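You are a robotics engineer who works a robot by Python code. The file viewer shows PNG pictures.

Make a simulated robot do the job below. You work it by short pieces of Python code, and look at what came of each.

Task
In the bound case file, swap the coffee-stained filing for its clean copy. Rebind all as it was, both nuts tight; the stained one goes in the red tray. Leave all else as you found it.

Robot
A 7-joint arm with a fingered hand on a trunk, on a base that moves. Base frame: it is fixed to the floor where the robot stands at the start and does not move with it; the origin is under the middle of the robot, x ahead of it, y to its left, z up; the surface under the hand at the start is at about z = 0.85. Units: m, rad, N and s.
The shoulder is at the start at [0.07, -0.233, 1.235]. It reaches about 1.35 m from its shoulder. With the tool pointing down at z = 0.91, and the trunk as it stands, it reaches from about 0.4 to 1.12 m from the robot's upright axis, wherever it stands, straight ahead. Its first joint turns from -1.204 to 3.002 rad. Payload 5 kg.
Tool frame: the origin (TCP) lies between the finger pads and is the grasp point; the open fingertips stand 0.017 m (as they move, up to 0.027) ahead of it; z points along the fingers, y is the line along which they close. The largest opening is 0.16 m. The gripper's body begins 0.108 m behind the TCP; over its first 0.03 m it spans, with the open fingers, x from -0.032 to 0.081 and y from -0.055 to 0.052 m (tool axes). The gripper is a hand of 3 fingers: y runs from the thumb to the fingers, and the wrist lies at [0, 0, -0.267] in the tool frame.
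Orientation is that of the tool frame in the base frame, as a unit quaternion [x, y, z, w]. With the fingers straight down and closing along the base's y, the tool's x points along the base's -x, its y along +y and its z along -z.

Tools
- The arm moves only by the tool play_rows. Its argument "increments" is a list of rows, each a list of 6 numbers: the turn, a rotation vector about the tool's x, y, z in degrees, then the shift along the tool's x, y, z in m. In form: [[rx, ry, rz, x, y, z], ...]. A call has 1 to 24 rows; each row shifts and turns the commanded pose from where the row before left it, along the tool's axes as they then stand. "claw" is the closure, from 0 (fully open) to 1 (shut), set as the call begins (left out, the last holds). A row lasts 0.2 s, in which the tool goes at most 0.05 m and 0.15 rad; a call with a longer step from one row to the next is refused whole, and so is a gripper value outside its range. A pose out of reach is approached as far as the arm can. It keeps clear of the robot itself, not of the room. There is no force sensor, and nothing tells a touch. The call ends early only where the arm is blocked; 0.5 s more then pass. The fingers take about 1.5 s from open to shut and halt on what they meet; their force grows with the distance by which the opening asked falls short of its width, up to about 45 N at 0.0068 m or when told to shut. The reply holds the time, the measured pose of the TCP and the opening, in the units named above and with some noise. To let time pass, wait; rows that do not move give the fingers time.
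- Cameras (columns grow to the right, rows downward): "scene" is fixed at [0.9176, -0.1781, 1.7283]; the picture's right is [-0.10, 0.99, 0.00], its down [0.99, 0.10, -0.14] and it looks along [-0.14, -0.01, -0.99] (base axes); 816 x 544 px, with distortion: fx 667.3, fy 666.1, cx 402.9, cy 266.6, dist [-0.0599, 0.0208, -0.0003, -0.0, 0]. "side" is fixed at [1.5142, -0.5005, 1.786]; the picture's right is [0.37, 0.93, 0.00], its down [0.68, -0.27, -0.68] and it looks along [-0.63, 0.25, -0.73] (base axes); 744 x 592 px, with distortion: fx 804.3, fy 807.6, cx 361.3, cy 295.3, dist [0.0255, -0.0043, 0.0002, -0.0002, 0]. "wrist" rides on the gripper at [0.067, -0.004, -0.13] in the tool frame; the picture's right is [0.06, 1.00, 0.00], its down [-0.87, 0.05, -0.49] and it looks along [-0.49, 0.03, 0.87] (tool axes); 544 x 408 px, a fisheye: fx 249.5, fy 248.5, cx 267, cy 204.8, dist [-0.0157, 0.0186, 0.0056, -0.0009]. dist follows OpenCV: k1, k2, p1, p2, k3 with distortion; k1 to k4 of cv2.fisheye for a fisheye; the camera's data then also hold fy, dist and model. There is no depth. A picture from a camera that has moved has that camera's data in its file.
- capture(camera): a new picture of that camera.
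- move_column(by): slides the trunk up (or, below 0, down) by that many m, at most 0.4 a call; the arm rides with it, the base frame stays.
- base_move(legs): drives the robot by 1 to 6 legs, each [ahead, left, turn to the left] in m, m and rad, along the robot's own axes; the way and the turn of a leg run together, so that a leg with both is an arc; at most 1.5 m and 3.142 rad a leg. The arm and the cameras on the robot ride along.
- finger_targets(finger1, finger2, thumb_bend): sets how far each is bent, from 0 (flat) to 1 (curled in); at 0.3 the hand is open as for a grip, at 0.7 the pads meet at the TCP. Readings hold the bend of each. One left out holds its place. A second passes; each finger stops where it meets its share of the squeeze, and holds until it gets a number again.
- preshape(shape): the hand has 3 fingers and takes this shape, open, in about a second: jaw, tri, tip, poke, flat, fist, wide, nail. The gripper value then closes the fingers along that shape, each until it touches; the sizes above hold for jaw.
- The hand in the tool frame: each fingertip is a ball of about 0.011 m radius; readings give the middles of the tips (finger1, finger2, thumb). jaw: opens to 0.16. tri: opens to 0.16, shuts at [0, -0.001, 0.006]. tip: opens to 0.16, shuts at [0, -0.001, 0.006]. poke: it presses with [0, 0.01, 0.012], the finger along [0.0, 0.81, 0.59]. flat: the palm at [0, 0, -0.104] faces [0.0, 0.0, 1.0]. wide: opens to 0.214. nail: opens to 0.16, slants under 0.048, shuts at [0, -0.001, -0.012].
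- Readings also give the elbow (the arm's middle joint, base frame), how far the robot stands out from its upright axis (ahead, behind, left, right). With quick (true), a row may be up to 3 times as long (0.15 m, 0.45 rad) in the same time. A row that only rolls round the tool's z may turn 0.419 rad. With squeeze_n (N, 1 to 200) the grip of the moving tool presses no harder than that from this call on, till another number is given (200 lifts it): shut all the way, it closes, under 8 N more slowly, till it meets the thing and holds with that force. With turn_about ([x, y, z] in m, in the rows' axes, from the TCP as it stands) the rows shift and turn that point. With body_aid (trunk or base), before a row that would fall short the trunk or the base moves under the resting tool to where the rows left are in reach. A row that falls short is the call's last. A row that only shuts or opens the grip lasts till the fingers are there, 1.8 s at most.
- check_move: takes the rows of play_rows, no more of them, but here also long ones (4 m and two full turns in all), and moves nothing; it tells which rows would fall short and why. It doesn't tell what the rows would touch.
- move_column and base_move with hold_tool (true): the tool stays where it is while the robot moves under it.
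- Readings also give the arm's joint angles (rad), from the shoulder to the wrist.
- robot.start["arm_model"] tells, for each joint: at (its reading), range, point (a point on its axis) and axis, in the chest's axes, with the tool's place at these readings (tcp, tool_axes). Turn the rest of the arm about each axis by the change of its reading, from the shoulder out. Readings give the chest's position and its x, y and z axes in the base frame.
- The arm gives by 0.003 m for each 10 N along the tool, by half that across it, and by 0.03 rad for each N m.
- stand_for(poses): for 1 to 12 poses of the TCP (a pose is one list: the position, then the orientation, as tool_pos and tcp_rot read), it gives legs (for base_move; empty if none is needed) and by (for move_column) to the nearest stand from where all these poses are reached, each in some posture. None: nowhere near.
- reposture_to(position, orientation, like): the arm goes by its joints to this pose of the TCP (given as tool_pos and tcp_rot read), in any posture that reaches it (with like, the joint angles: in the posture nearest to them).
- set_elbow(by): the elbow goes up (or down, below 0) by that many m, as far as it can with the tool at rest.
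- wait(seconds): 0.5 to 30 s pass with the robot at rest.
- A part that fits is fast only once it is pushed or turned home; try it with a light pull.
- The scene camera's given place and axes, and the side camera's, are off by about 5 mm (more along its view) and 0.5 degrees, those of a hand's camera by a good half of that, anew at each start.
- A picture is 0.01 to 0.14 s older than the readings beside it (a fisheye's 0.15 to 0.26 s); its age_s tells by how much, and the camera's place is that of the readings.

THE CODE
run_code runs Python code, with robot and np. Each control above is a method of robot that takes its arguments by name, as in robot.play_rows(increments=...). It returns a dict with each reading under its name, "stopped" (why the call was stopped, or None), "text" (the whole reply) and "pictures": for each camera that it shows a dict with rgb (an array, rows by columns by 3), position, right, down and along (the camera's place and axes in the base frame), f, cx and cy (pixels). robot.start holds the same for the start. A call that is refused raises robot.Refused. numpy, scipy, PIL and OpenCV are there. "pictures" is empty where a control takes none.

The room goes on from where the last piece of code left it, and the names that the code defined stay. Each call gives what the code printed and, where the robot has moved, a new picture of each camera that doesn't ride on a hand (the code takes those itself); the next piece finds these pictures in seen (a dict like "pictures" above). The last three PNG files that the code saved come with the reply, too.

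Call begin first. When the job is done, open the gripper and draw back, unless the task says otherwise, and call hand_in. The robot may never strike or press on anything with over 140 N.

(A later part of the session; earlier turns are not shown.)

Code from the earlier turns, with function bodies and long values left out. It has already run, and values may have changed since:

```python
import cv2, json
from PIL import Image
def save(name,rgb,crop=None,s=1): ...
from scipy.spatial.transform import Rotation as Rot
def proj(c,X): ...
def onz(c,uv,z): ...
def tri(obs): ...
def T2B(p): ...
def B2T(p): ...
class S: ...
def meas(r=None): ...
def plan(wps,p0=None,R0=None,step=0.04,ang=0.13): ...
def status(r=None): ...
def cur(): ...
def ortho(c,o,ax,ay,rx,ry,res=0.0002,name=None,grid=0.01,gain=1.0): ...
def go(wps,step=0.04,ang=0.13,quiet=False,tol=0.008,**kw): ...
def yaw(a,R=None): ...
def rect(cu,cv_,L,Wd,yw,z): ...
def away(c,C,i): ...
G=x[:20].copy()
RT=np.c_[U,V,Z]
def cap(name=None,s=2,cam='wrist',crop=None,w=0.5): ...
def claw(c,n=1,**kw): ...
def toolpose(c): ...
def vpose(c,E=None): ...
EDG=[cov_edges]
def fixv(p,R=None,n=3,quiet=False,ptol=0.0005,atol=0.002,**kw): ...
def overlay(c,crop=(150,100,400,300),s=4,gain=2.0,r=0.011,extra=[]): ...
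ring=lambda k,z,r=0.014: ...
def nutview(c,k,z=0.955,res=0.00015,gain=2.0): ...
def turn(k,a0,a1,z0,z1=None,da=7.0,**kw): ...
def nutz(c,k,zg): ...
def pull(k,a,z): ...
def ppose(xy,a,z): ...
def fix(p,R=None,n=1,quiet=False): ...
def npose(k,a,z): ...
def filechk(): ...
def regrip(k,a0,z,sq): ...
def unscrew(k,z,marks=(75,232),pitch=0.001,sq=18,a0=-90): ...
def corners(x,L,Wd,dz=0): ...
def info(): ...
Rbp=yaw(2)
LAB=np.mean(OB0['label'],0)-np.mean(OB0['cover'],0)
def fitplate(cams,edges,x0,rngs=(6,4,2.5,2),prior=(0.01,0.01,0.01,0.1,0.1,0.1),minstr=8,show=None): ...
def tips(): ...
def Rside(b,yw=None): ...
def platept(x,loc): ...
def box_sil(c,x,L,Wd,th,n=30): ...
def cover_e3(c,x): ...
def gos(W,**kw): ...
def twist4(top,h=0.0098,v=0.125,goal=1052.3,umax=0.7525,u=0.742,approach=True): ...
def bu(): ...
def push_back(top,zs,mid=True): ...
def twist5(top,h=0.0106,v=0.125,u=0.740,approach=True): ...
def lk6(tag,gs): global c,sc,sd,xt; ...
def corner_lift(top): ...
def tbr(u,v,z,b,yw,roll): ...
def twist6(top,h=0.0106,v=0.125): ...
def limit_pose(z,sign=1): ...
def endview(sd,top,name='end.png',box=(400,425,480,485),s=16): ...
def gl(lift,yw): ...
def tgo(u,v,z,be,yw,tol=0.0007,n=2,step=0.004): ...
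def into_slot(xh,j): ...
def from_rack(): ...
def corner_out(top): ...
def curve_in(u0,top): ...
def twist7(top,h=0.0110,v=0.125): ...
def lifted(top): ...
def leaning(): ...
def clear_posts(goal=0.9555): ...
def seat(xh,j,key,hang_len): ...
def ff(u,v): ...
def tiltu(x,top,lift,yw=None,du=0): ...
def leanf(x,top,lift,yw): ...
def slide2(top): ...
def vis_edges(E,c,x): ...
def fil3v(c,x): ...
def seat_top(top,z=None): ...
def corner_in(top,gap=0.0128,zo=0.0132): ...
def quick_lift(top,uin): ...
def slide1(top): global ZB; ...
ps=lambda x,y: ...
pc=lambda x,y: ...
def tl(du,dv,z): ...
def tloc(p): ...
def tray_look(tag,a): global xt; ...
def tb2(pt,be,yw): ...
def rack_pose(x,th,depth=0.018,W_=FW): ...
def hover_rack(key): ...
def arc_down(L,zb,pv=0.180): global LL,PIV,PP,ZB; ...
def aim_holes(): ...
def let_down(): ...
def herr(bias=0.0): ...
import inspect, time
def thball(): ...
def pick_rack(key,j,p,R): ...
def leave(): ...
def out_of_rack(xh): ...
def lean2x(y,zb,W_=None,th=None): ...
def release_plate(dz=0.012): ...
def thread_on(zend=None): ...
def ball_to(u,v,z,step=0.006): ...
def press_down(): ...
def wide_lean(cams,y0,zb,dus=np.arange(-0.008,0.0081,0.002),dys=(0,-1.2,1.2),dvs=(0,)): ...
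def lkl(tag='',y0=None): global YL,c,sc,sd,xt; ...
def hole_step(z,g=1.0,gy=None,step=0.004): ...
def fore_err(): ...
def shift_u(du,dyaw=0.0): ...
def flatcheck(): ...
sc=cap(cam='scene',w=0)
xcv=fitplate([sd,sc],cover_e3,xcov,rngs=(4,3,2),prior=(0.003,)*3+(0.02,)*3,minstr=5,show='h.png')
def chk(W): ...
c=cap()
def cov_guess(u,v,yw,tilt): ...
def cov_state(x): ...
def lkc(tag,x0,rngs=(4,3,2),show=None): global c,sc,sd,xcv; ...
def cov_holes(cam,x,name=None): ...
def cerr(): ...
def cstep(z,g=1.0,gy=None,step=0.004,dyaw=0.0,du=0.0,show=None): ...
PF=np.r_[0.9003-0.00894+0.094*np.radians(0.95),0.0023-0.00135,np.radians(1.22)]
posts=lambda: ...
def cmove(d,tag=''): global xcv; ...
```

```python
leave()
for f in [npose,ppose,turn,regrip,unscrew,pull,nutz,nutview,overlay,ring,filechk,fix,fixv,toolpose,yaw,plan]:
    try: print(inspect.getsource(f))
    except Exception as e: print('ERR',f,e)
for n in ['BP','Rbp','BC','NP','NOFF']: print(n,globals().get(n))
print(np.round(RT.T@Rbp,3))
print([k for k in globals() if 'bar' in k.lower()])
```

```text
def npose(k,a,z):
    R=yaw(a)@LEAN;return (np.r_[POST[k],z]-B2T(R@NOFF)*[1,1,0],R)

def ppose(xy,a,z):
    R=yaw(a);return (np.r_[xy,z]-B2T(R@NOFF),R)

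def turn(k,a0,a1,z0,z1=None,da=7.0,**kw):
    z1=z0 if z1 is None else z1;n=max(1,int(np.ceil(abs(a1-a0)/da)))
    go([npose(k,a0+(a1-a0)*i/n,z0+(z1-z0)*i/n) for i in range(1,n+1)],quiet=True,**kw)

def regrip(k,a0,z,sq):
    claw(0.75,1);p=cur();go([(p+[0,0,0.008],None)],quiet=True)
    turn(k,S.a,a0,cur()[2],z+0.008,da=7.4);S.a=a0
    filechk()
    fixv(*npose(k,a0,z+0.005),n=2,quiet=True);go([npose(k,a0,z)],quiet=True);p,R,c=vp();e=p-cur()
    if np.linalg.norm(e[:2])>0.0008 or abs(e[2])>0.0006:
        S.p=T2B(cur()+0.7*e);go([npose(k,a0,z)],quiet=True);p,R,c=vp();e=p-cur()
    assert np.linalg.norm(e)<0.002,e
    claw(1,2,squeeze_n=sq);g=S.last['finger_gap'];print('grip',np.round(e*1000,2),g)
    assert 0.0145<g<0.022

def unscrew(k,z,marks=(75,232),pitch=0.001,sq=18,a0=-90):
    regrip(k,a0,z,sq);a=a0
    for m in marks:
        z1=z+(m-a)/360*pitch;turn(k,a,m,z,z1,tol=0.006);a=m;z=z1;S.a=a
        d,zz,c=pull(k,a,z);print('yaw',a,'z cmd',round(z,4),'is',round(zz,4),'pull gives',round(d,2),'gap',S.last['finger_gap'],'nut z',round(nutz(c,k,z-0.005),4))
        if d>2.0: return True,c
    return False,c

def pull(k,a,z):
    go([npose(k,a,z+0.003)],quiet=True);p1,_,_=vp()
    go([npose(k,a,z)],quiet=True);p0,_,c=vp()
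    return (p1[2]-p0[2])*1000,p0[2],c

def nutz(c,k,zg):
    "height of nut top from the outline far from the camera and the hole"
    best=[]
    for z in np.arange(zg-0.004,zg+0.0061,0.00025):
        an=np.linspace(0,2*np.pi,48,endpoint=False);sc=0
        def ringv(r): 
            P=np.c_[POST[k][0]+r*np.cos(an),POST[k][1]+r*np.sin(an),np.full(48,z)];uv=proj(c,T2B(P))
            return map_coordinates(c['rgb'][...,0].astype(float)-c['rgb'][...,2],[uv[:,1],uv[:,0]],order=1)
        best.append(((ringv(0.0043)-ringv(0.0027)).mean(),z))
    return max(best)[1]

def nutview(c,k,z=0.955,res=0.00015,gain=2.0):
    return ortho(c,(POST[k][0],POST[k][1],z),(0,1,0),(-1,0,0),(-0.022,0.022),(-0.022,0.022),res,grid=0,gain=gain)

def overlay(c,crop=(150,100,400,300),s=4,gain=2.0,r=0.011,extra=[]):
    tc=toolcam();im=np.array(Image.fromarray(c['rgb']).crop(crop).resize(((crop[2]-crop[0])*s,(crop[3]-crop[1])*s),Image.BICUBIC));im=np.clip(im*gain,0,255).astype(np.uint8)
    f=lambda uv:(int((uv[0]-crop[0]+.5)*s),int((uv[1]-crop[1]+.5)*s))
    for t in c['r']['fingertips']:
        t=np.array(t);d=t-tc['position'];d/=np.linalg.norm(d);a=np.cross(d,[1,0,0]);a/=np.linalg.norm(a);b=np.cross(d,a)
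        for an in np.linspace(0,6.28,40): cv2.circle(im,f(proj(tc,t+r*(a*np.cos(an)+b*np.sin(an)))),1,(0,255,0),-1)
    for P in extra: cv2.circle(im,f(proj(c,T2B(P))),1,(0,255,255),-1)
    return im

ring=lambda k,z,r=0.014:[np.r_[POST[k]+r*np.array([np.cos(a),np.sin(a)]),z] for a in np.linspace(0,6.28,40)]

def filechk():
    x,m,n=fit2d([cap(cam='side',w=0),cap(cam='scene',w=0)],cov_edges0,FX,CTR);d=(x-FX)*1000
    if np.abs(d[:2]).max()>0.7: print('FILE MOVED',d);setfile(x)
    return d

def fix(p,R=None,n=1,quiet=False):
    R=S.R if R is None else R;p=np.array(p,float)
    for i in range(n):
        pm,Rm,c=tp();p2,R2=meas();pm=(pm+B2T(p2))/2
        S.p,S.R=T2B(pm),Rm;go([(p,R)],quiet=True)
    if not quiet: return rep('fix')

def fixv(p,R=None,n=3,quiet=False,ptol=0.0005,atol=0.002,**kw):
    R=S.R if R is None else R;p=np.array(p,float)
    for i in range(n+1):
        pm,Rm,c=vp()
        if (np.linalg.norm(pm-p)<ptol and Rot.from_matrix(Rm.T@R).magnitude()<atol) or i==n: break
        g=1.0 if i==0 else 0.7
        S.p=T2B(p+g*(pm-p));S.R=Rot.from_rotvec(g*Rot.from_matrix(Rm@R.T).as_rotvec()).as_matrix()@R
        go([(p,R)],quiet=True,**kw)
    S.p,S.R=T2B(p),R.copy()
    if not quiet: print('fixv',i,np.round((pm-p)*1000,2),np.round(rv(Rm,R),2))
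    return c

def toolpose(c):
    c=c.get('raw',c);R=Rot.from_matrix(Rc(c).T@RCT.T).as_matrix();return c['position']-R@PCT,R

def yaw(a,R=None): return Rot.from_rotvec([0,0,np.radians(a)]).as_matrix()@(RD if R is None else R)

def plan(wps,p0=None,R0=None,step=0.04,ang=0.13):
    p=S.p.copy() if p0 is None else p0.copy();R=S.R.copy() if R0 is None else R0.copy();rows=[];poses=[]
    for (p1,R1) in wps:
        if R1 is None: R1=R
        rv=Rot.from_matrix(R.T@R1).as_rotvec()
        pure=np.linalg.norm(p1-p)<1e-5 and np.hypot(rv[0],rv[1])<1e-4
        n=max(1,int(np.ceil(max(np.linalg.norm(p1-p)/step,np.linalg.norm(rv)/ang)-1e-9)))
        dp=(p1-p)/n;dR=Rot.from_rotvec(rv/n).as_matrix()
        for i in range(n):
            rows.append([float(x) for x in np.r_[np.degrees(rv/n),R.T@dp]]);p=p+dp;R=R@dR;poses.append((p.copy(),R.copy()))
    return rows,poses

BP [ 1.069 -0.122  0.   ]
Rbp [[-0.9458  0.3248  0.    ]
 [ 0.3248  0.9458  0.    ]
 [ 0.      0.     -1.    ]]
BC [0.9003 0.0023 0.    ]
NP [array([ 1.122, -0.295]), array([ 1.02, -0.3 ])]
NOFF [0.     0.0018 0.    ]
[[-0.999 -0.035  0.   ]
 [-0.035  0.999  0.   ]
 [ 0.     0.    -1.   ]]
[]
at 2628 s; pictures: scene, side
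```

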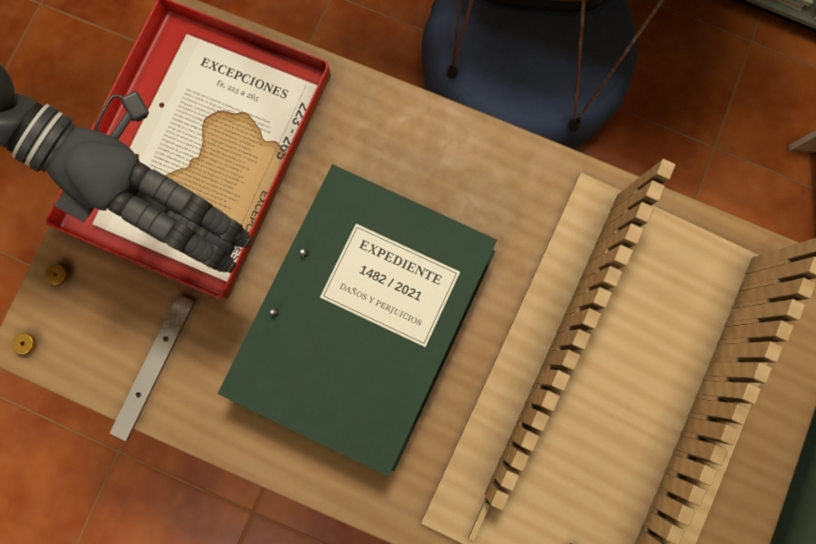

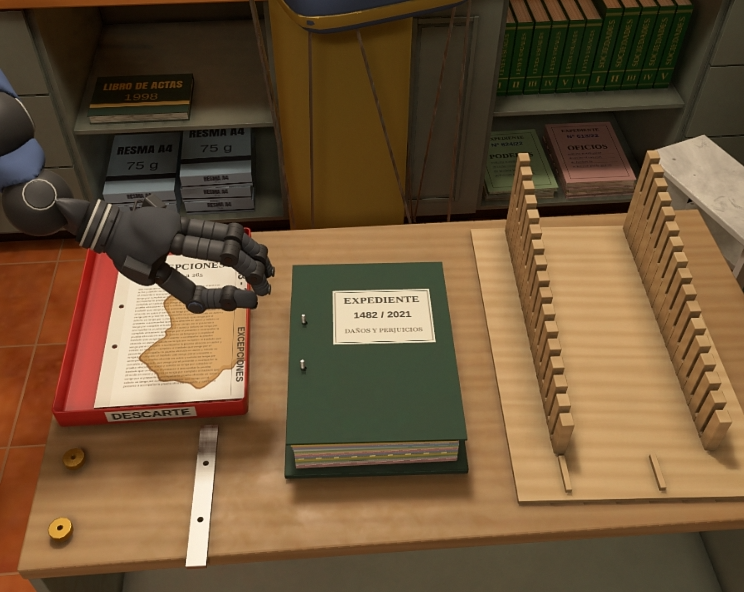

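```python
sd=cap(cam='side');sc=cap(cam='scene',w=0)
BL,BW,BT=0.1995,0.0244,0.0075
bar_e=lambda c,x:box_sil(c,x,BL,BW,BT)
xb=fitplate([sd,sc],bar_e,np.r_[1.069,-0.125,0.8575,0,0,np.radians(2)],rngs=(6,4,3,2),prior=(0.01,0.01,0.002,0.01,0.01,0.1),minstr=6,show='h.png');print(xb,np.degrees(xb[3:]),info())
Rb=Rot.from_rotvec(xb[3:]).as_matrix()
a=[ortho(k,xb[:3],Rb[:,0],Rb[:,1],(-0.11,0.11),(-0.02,0.02),res=0.00016) for k in (sc,sd)]
a+=[ortho(k,np.r_[PF[:2],0.949],(np.cos(PF[2]),np.sin(PF[2]),0),(-np.sin(PF[2]),np.cos(PF[2]),0),(-0.11,0.11),(-0.02,0.02),res=0.00016) for k in (sc,sd)]
Image.fromarray(np.vstack(a)).save('o.png')
```

```text
[ 1.0679 -0.1252  0.8568 -0.0114 -0.0754  0.0568] [-0.6559 -4.3224  3.252 ] sd [0.06 0.08 0.13] [0.49 0.06 0.08] inl 137/207
at 2629 s; pictures: scene, side, h.png, o.png
```

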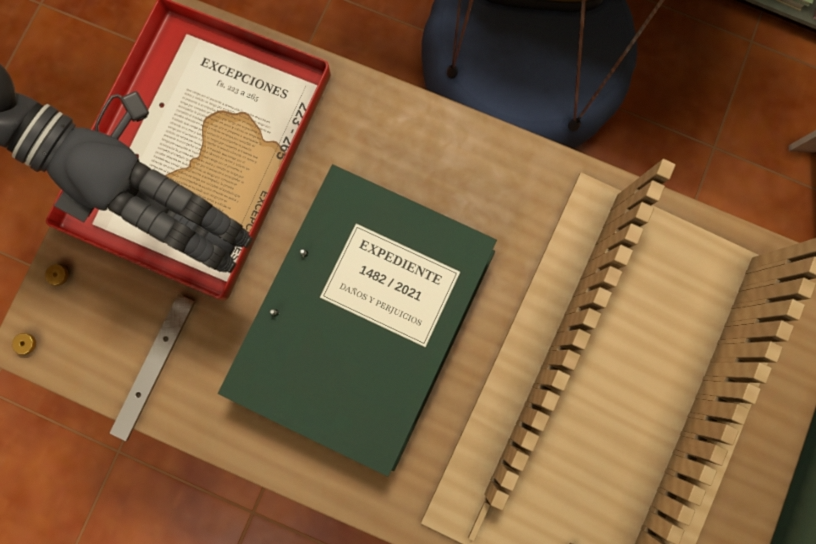

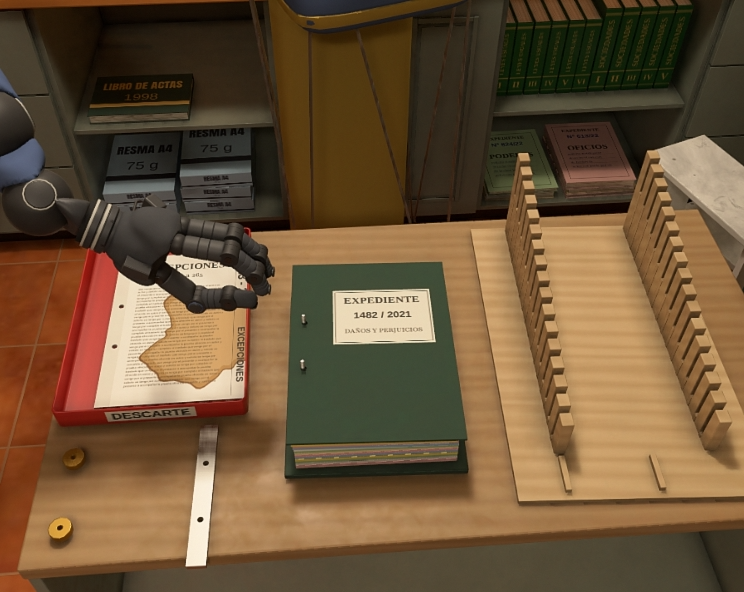

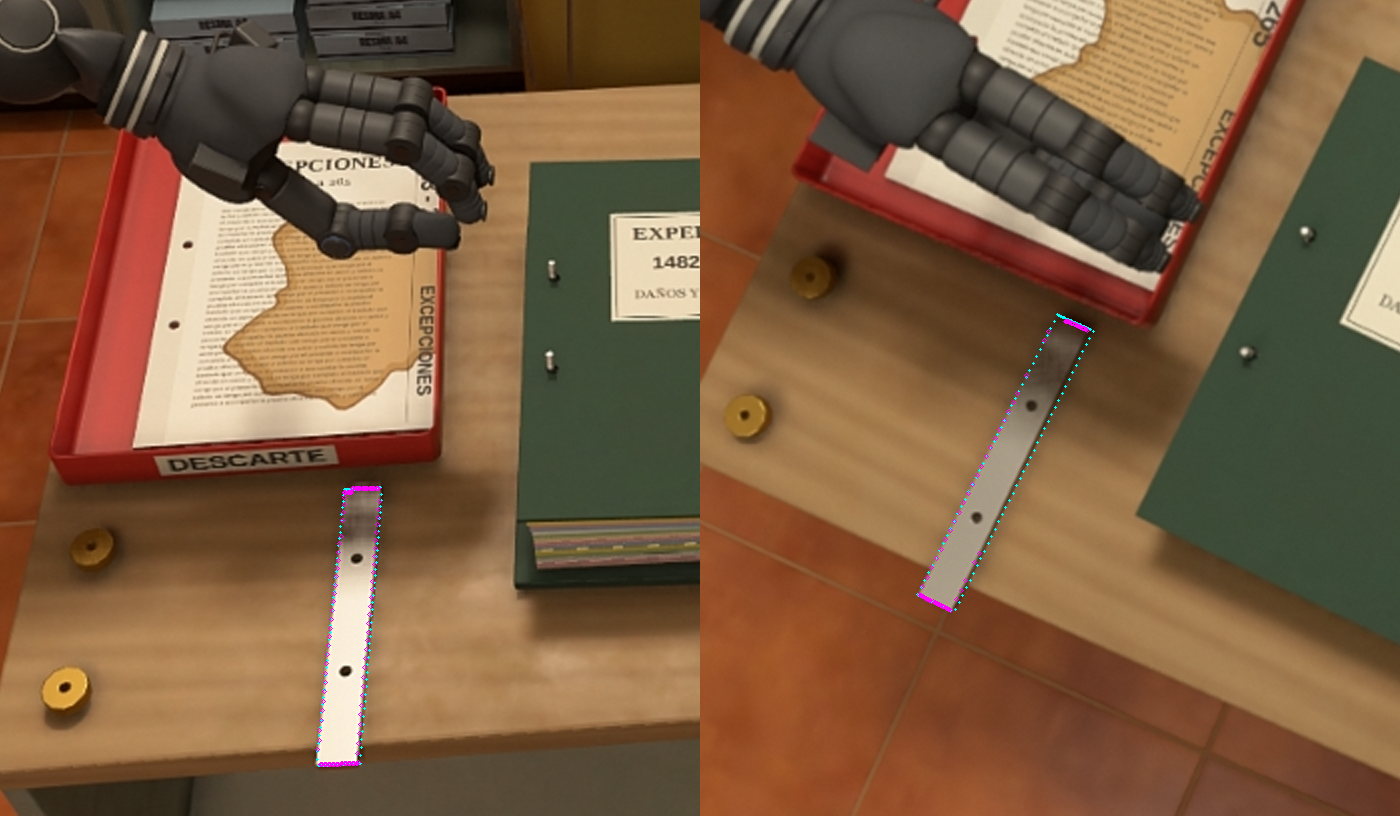

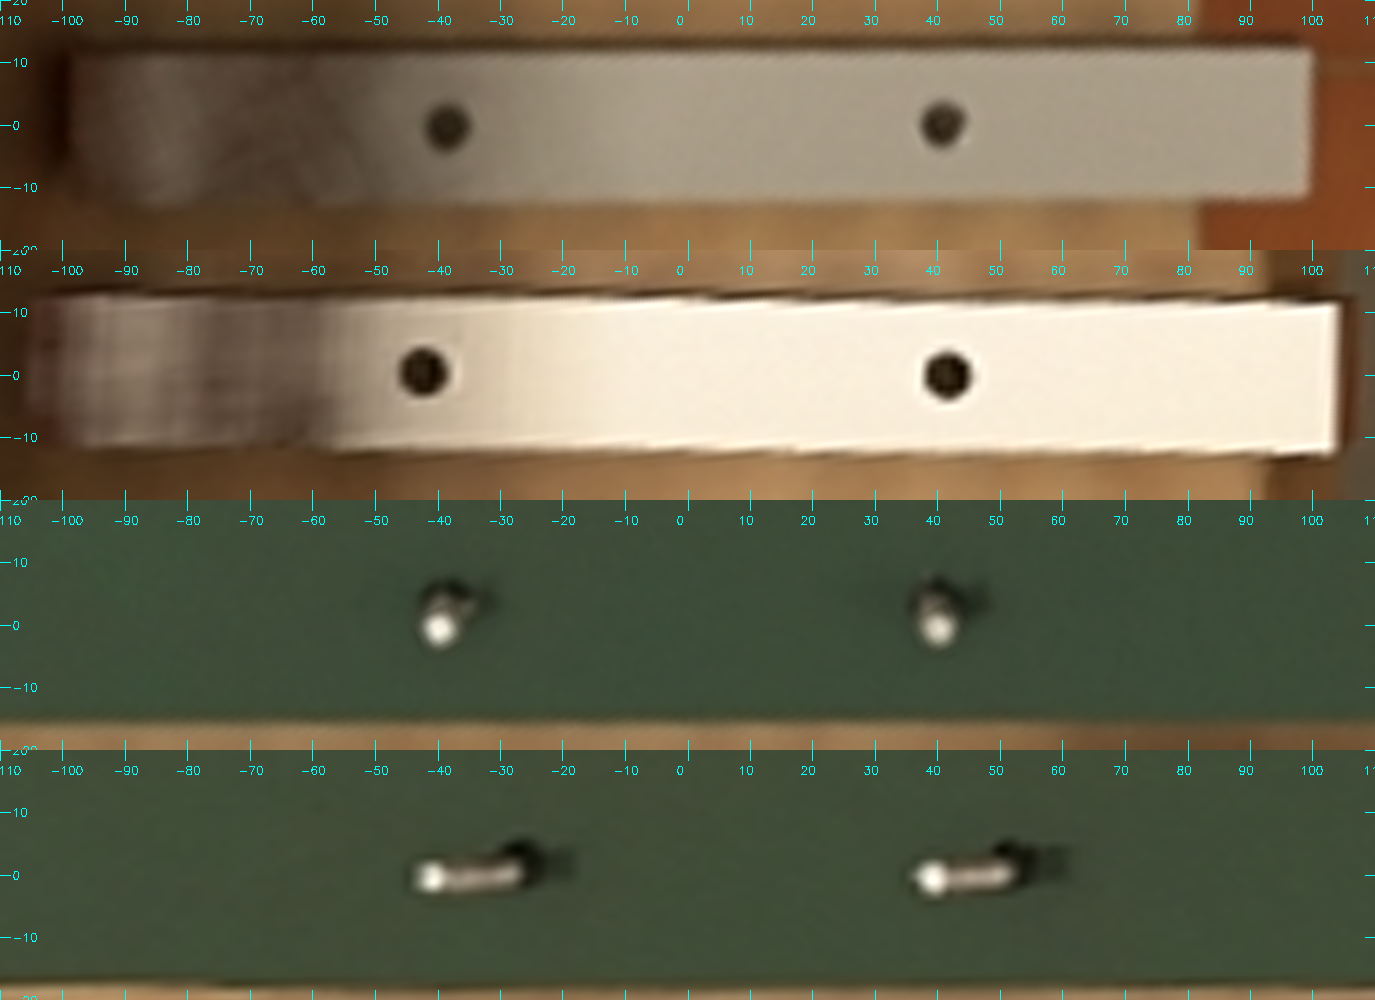

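```python
def blob(cam,P,r=0.007,sign=-1,it=2,res=0.0001):
    "centre of a dark (or bright) spot near P, on the level plane through P"
    P=np.array(P,float)
    for i in range(it):
        g=ortho(cam,P,(1,0,0),(0,1,0),(-r,r),(-r,r),res=res,grid=0).astype(float).mean(2)*sign;Y,X=np.mgrid[:g.shape[0],:g.shape[1]]
        x=-r+X*res;y=r-Y*res;rr=np.hypot(x,y);bg=np.median(g[(rr>0.8*r)&(rr<r)]);pk=np.percentile(g[rr<0.8*r],95)
        w=np.clip((g-bg)/(pk-bg)-0.35,0,0.3)*(rr<0.9*r);P=P+[(w*x).sum()/w.sum(),(w*y).sum()/w.sum(),0]
    return P
def tri2(cams,P,**kw):
    ob=[(k,proj(k,T2B(blob(k,P,**kw)))) for k in cams];X,r=tri(ob);return B2T(X),r
HB=[]
for a in (-0.04,0.04):
    X,r=tri2([sc,sd],np.r_[1.069+a,-0.125+a*0.056,0.8575]);HB.append(X);print(np.round(X*1000,1),r)
bc=(HB[0]+HB[1])/2;byaw=np.degrees(np.arctan2(*(HB[1]-HB[0])[[1,0]]));print(bc,byaw,np.linalg.norm(HB[1]-HB[0]))
Rbp=yaw(byaw);BP=bc+[-0.0024*np.sin(np.radians(byaw)),0.0024,0];BP[2]=0
gos([(np.array([0.95,-0.07,1.06]),Rside(65,2)),(BP+[0,0,0.96],Rbp)],step=0.03,quiet=True)
S.last=robot.preshape(shape='nail');claw(0.78,2,squeeze_n=200);print(tips(),S.last['finger_gap'])
go([(BP+[0,0,0.885],Rbp)],step=0.015,quiet=True);fix(BP+[0,0,0.880],Rbp,n=2,quiet=True);status()
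c=cap();Image.fromarray(overlay(c,crop=(120,60,420,340),s=3,gain=1.3,extra=HB)).save('w.png')
```

```text
[1028.9 -126.1  858.8] [array([0., 0.]), array([-0.1,  0. ])]
[1108.7 -123.2  858.6] [array([0., 0.]), array([-0. ,  0.1])]
[ 1.0688 -0.1247  0.8587] 2.1140486868319344 0.07985006361109305
[[14.9, 27.9, -12.3], [-14.6, 26.6, -11.9], [0.4, -29.9, -13.8]] 0.035
t 2639.2 T [ 1.0693 -0.1213  0.8791] err mm [ 0.6  1.  -0.9] deg [-0.02  0.11  0.09] gap 0.035 q [1.738, 0.827, -2.173, 1.218, -1.155, 0.262, 0.737] stop None
at 2640 s; pictures: scene, side, w.png
```

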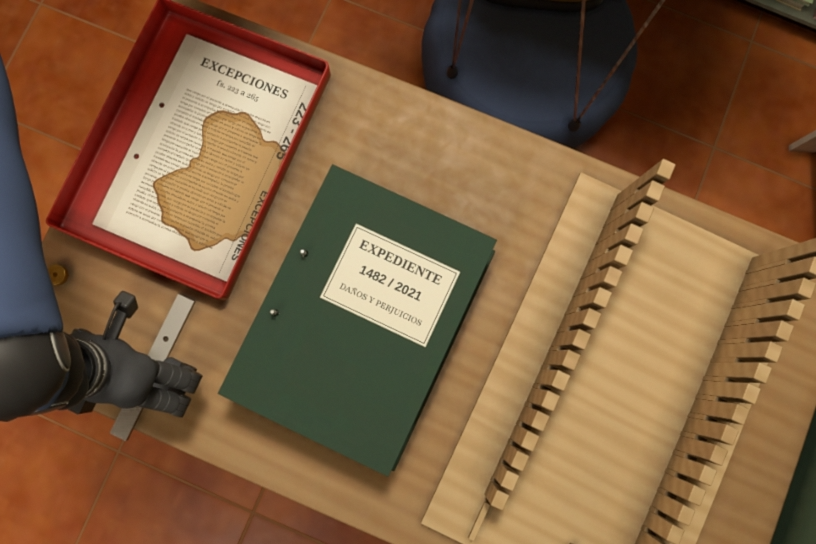

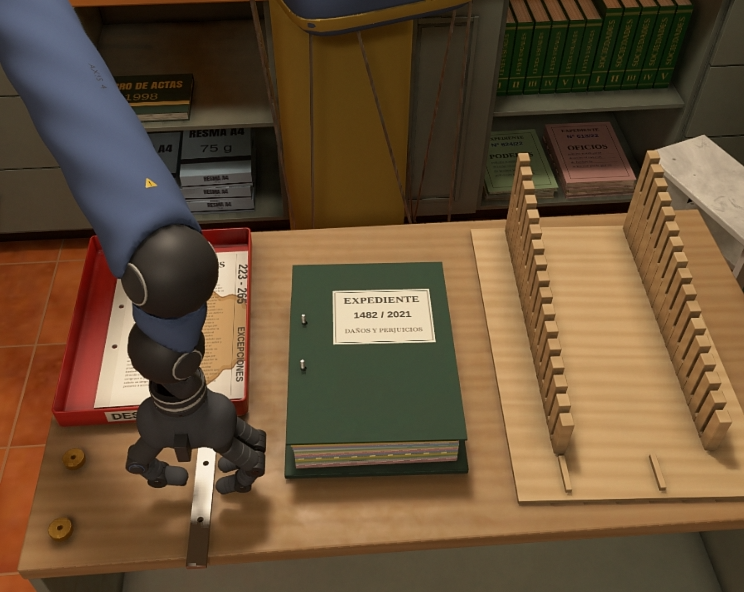

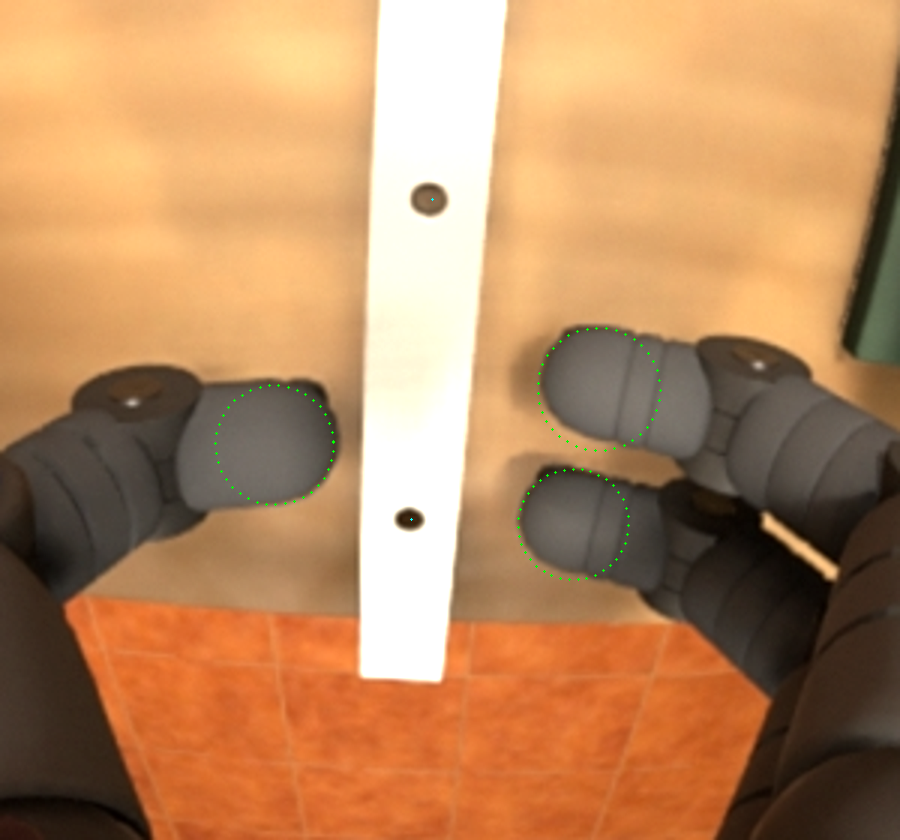

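```python
go([(BP+[0,0,0.858],Rbp)],step=0.008,quiet=True);fix(BP+[0,0,0.856],Rbp,n=2,quiet=True)
go([(BP+[0,0,0.8492],Rbp)],step=0.003,quiet=True);cap();status();print(tips())
claw(1,3,squeeze_n=28);status();print(tips())
go([(cur()+[0,0,0.016],None)],step=0.004,quiet=True);c=cap();status();print(tips())
Image.fromarray(overlay(c,crop=(120,60,420,340),s=3,gain=1.0)).save('w.png')
```

```text
t 2644.1 T [ 1.0695 -0.1214  0.8482] err mm [ 0.7  0.8 -1. ] deg [ 0.29 -0.29 -0.27] gap 0.035 q [1.691, 0.826, -2.161, 1.199, -1.119, 0.244, 0.744] stop None
[[14.9, 27.9, -12.3], [-14.8, 27.9, -12.4], [0.4, -29.9, -13.8]]
t 2646.0 T [ 1.0699 -0.1215  0.8513] err mm [1.2 0.8 2.1] deg [ 0.18 -0.31 -0.38] gap 0.0127 q [1.693, 0.824, -2.161, 1.197, -1.121, 0.246, 0.744] stop None
[[14.7, 14.4, -11.6], [-14.1, 14.5, -12.3], [0.2, -23.7, -13.0]]
t 2647.6 T [ 1.0707 -0.1217  0.8647] err mm [ 1.9  0.5 -0.5] deg [ 0.18 -0.31 -0.38] gap 0.0108 q [1.71, 0.831, -2.154, 1.208, -1.14, 0.246, 0.74] stop None
[[15.7, 13.7, -12.2], [-14.1, 14.5, -12.3], [-0.2, -23.7, -11.7]]
at 2648 s; pictures: scene, side, w.png
```

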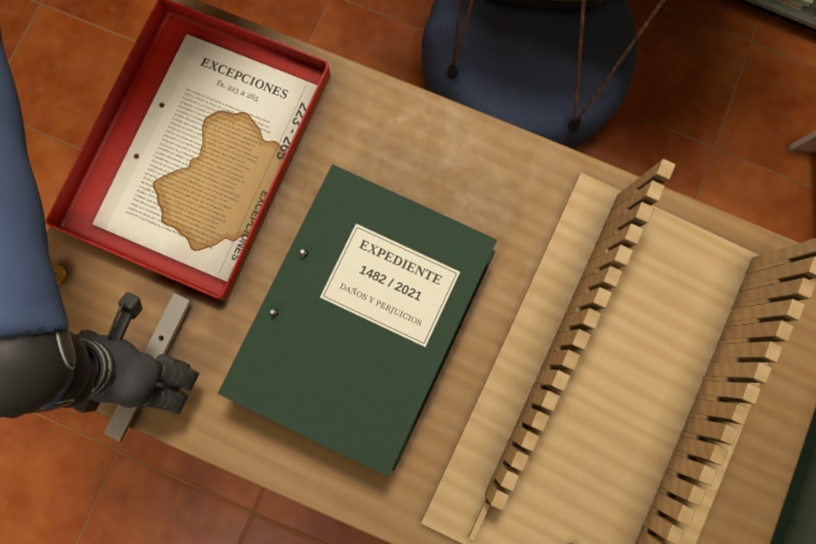

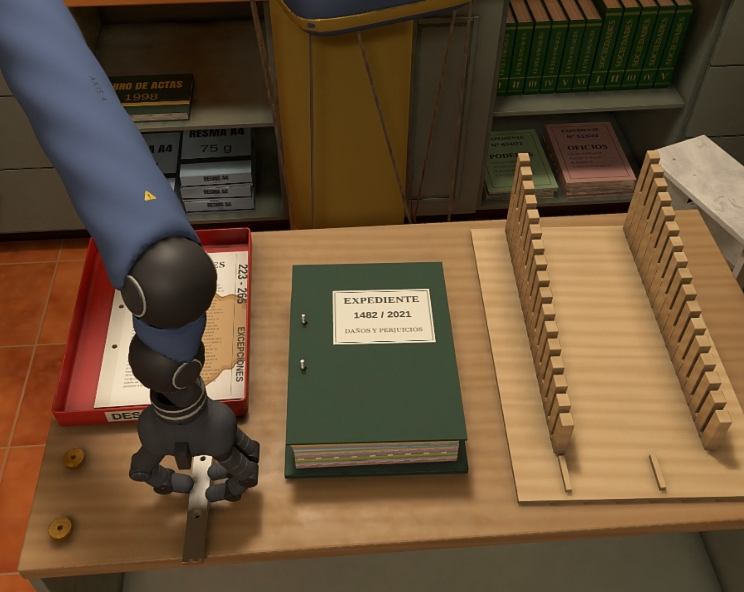

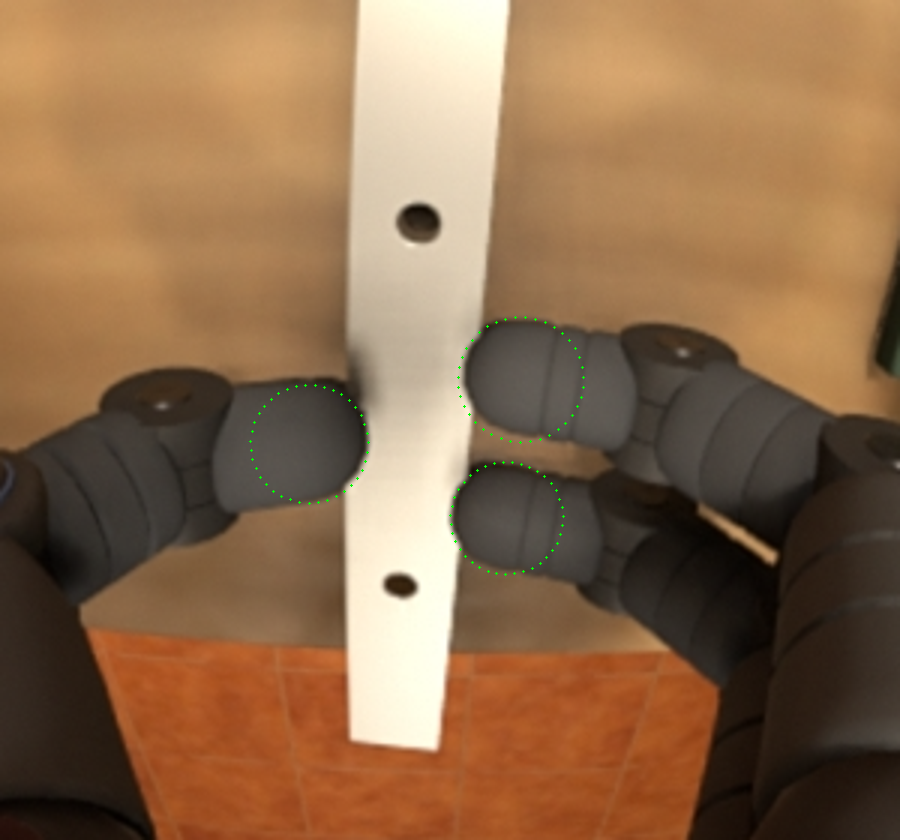

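```python
go([(cur()+[0,0,0.04],None)],step=0.008,quiet=True)
gos([(np.r_[cur()[:2],0.995],None),(np.r_[PF[0],PF[1]+0.004,0.995],yaw(np.degrees(PF[2]))),(np.r_[PF[0],PF[1]+0.004,0.975],None)],step=0.015,quiet=True)
c=cap();sd=cap(cam='side',w=0);sc=cap(cam='scene',w=0);status();print(tips())
save('w.png',c['rgb'],(120,0,420,380),3)
q=proj(sd,T2B(cur()));save('sd.png',sd['rgb'],(int(q[0]-100),int(q[1]-110),int(q[0]+100),int(q[1]+110)),4)
q=proj(sc,T2B(cur()));save('sc.png',sc['rgb'],(int(q[0]-110),int(q[1]-110),int(q[0]+110),int(q[1]+110)),4)
```

```text
t 2654.6 T [0.8929 0.0054 0.9744] err mm [ 0.   0.5 -0.6] deg [ 0.38 -0.16 -0.55] gap 0.0103 q [1.888, 0.904, -2.066, 1.787, -1.285, 0.133, 1.206] stop None
[[14.9, 13.6, -10.6], [-15.5, 13.4, -11.1], [-0.2, -23.7, -11.7]]
at 2655 s; pictures: scene, side, w.png, sd.png, sc.png
```

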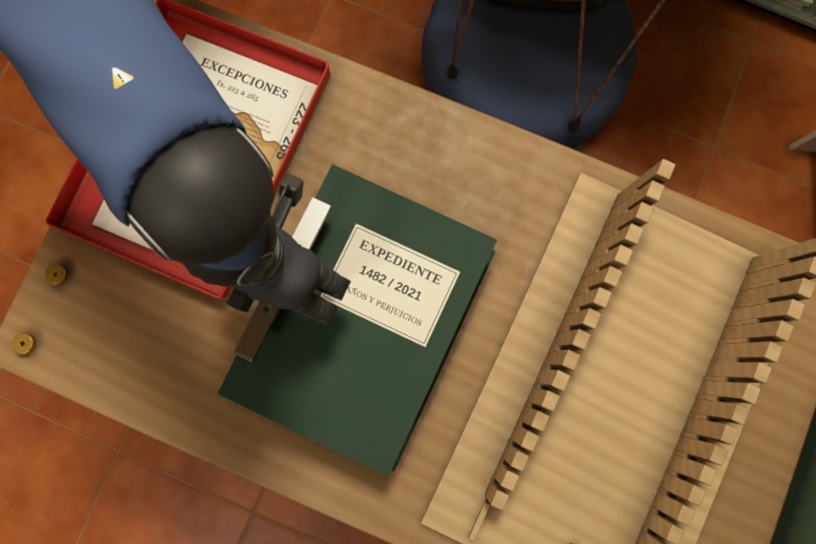

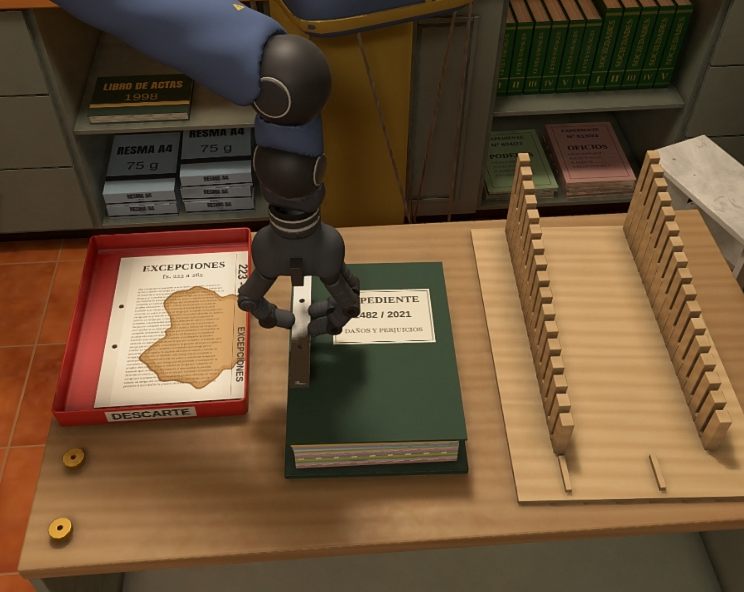

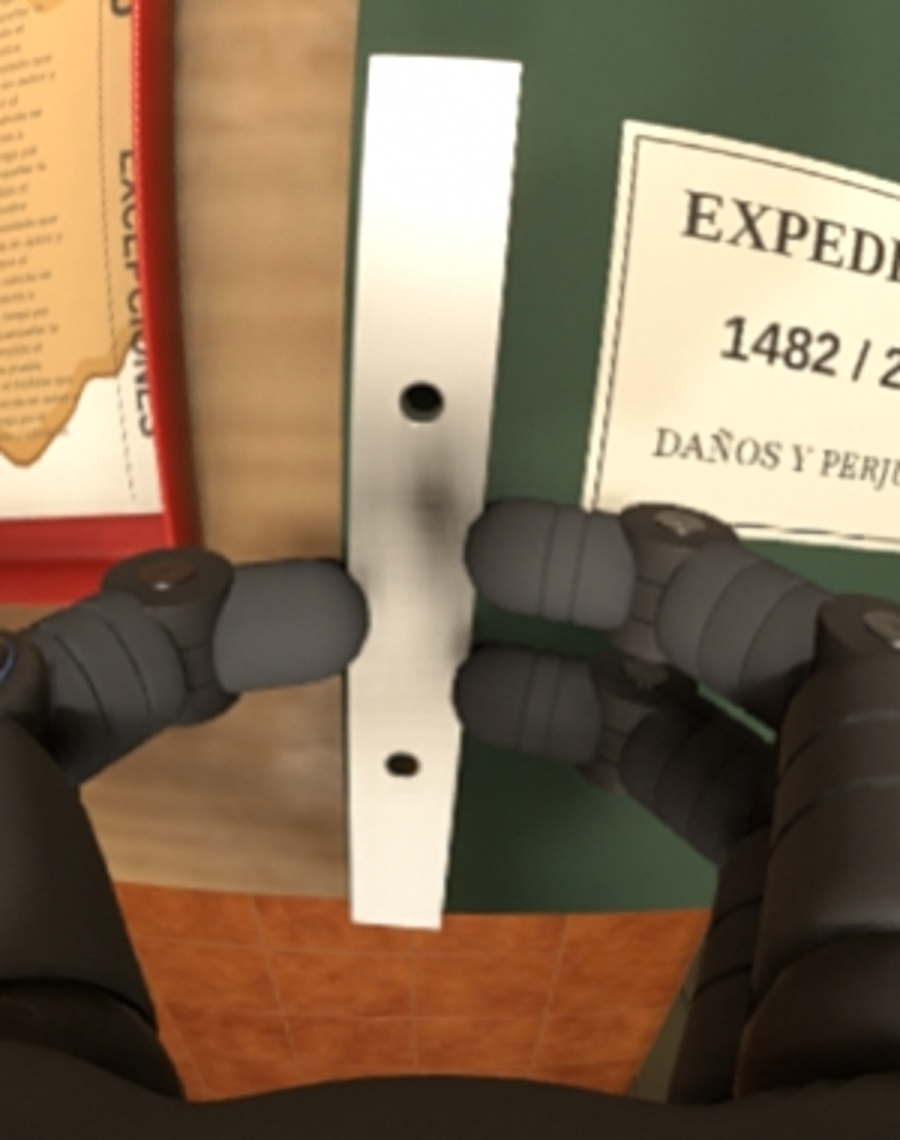

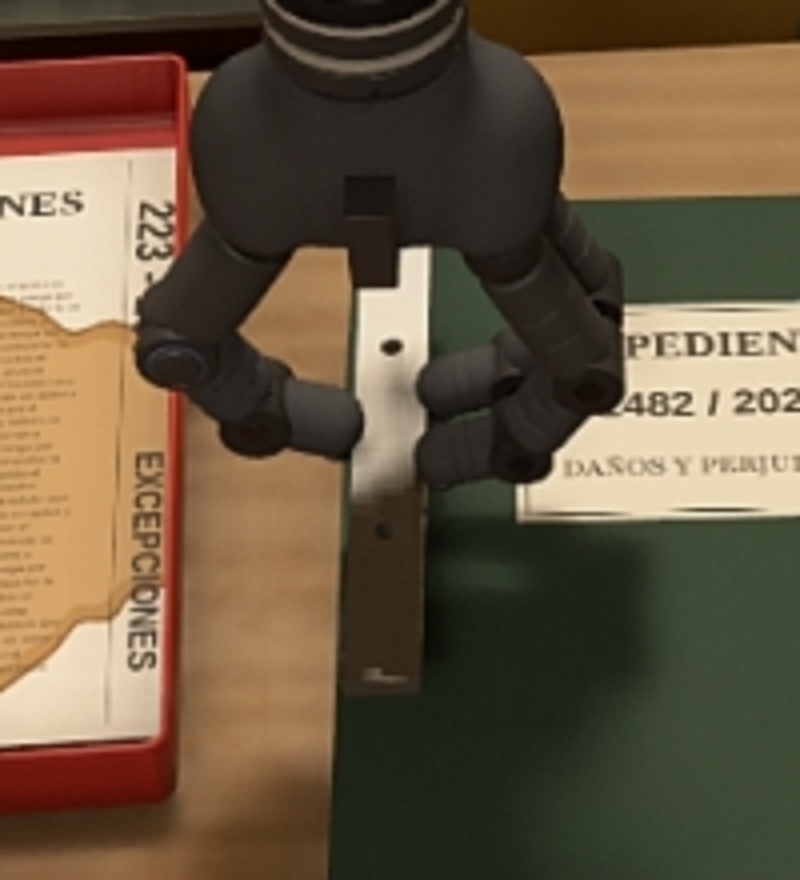

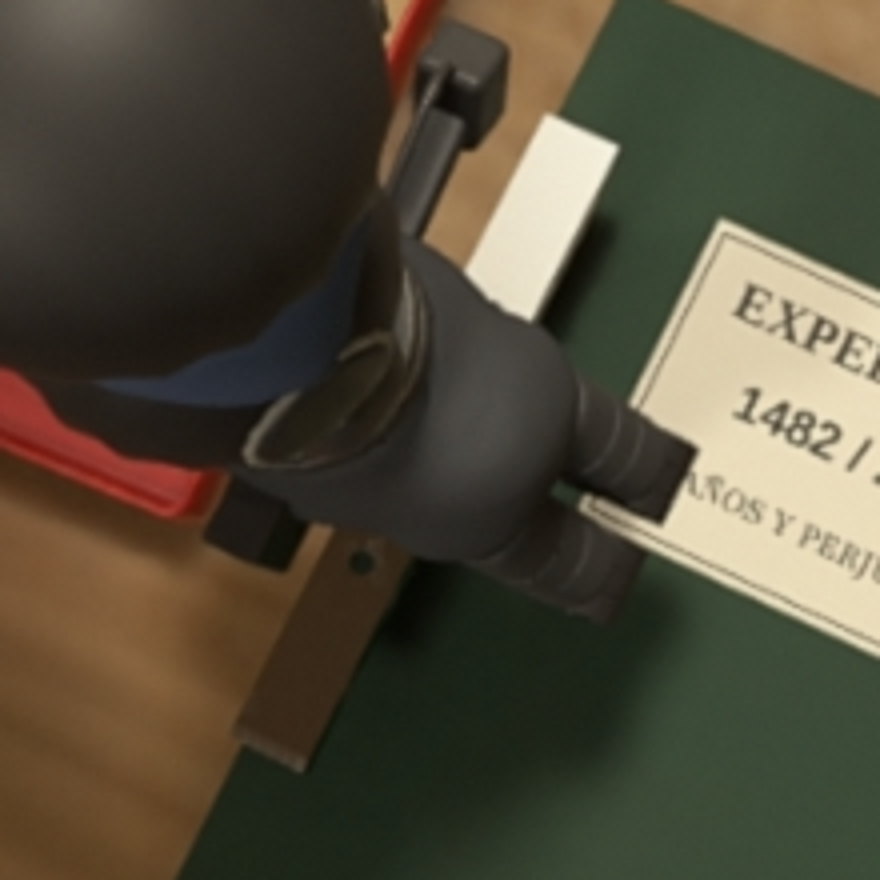

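```python
XC=xcv.copy()
def cov_w(c):
    Lb=[platept(XC,q) for q in rect(LAB[0],LAB[1],G[8],G[9],0,0.0003)];C=corners(XC,G[2],G[3])
    E=[(Lb[i],Lb[(i+1)%4],24) for i in range(4)]
    for i in (1,2,3):
        if away(c,C,i): E.append((C[i],C[(i+1)%4],24))
    return E
EDG[0]=cov_w
BT=0.008;BW=0.024;BL=0.2
def bar_e(c,x):
    if c.get('model')=='fisheye': segs=((-0.098,-0.032),(0.035,0.098));ends=(-1,1)
    elif c['position'][0]>1.3: segs=((-0.06,-0.03),(0.035,0.098));ends=()
    else: segs=((-0.098,-0.06),(0.045,0.098));ends=(-1,)
    E=[]
    for a,b in segs:
        for s in(-1,1): E.append((np.array([a,s*BW/2,0]),np.array([b,s*BW/2,0]),10))
    for s in ends: E.append((np.array([s*BL/2,-BW/2+0.002,0]),np.array([s*BL/2,BW/2-0.002,0]),8))
    return E
def hole_px(cam,x,a,r=0.0068,lo=0.2):
    R=Rot.from_rotvec(x[3:]).as_matrix();P=platept(x,[a,0,0]);res=1e-4
    for i in range(3):
        g=-ortho(cam,P,R[:,0],R[:,1],(-r,r),(-r,r),res=res,grid=0).astype(float).mean(2);Y,X=np.mgrid[:g.shape[0],:g.shape[1]]
        xx=-r+X*res;yy=r-Y*res;rr=np.hypot(xx,yy);bg=np.median(g[(rr>0.8*r)&(rr<r)]);pk=np.percentile(g[rr<0.8*r],95)
        w=np.clip((g-bg)/(pk-bg)-lo,0,0.2)*(rr<0.85*r);P=P+R[:,0]*(w*xx).sum()/w.sum()+R[:,1]*(w*yy).sum()/w.sum()
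    return proj(cam,T2B(P)),pk-bg
def lkb(x0,show=None,rngs=(6,4,3,2)):
    global c,sd,sc,xb,cw,PV
    c=cap();sd=cap(cam='side',w=0);sc=cap(cam='scene',w=0);p,R,cw=vpose(c,cov_w(c));PV=(p,R)
    xb=fitplate([sd,sc,cw],bar_e,x0,rngs=rngs,prior=(0.005,)*3+(0.05,)*3,minstr=4,show=None)
    H=[platept(xb,[a,0,-BT]) for a in(-0.04,0.04)]
    print('bar',np.round(xb[:3]*1000,1),np.round(np.degrees(xb[3:]),2),info(),'vis-read',np.round((p-B2T(meas()[0]))*1000,1))
    for a in (-0.04,0.04):
        o=[(k,hole_px(k,xb,a)) for k in (cw,sd,sc)];print('   hole',a,[(np.round((B2T(onz(k,q[0],platept(xb,[a,0,0])[2]))-platept(xb,[a,0,0]))[:2]*1000,1).tolist(),int(q[1])) for k,q in o])
    pu,pv,yw=PF;print('   posts - holes',[np.round((np.r_[pu+a*np.cos(yw),pv+a*np.sin(yw),0.95]-h)*1000,1).tolist() for a,h in zip((-0.04,0.04),H)])
    if show:
        Rb=Rot.from_rotvec(xb[3:]).as_matrix();ims=[]
        for k in (cw,sd,sc):
            im=ortho(k,xb[:3],Rb[:,0],Rb[:,1],(-0.11,0.11),(-0.022,0.022),res=0.00016,gain=1.0 if k is cw else 1.6)
            f=lambda a,b:(int((a+0.11)/0.00016),int((0.022-b)/0.00016));cv2.rectangle(im,f(-BL/2,BW/2),f(BL/2,-BW/2),(255,0,0),1)
            for a in(-0.04,0.04): cv2.circle(im,f(a,0),25,(255,0,0),1)
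            ims.append(im)
        Image.fromarray(np.vstack(ims)).save(show)
    return xb
xb=lkb(np.r_[cur()+[0,-0.004,0.005],0,0,PF[2]],'o.png')
```

```text
bar [893.8   0.1 979.9] [ 1.25 -0.1   0.83] sd [0.1  0.03 0.16] [0.72 0.13 0.03] inl 126/149 vis-read [ 1.7 -0.2  1.3]
   hole -0.04 [([0.2, -0.1], 191), ([-0.4, 0.0], 190), ([-0.6, -4.0], 10)]
   hole 0.04 [([0.2, -0.2], 209), ([0.0, -0.6], 19), ([-0.2, -0.3], 19)]
   posts - holes [[-0.8, 0.4, -21.9], [-0.9, 0.9, -22.0]]
at 2655 s; pictures: scene, side, o.png
```

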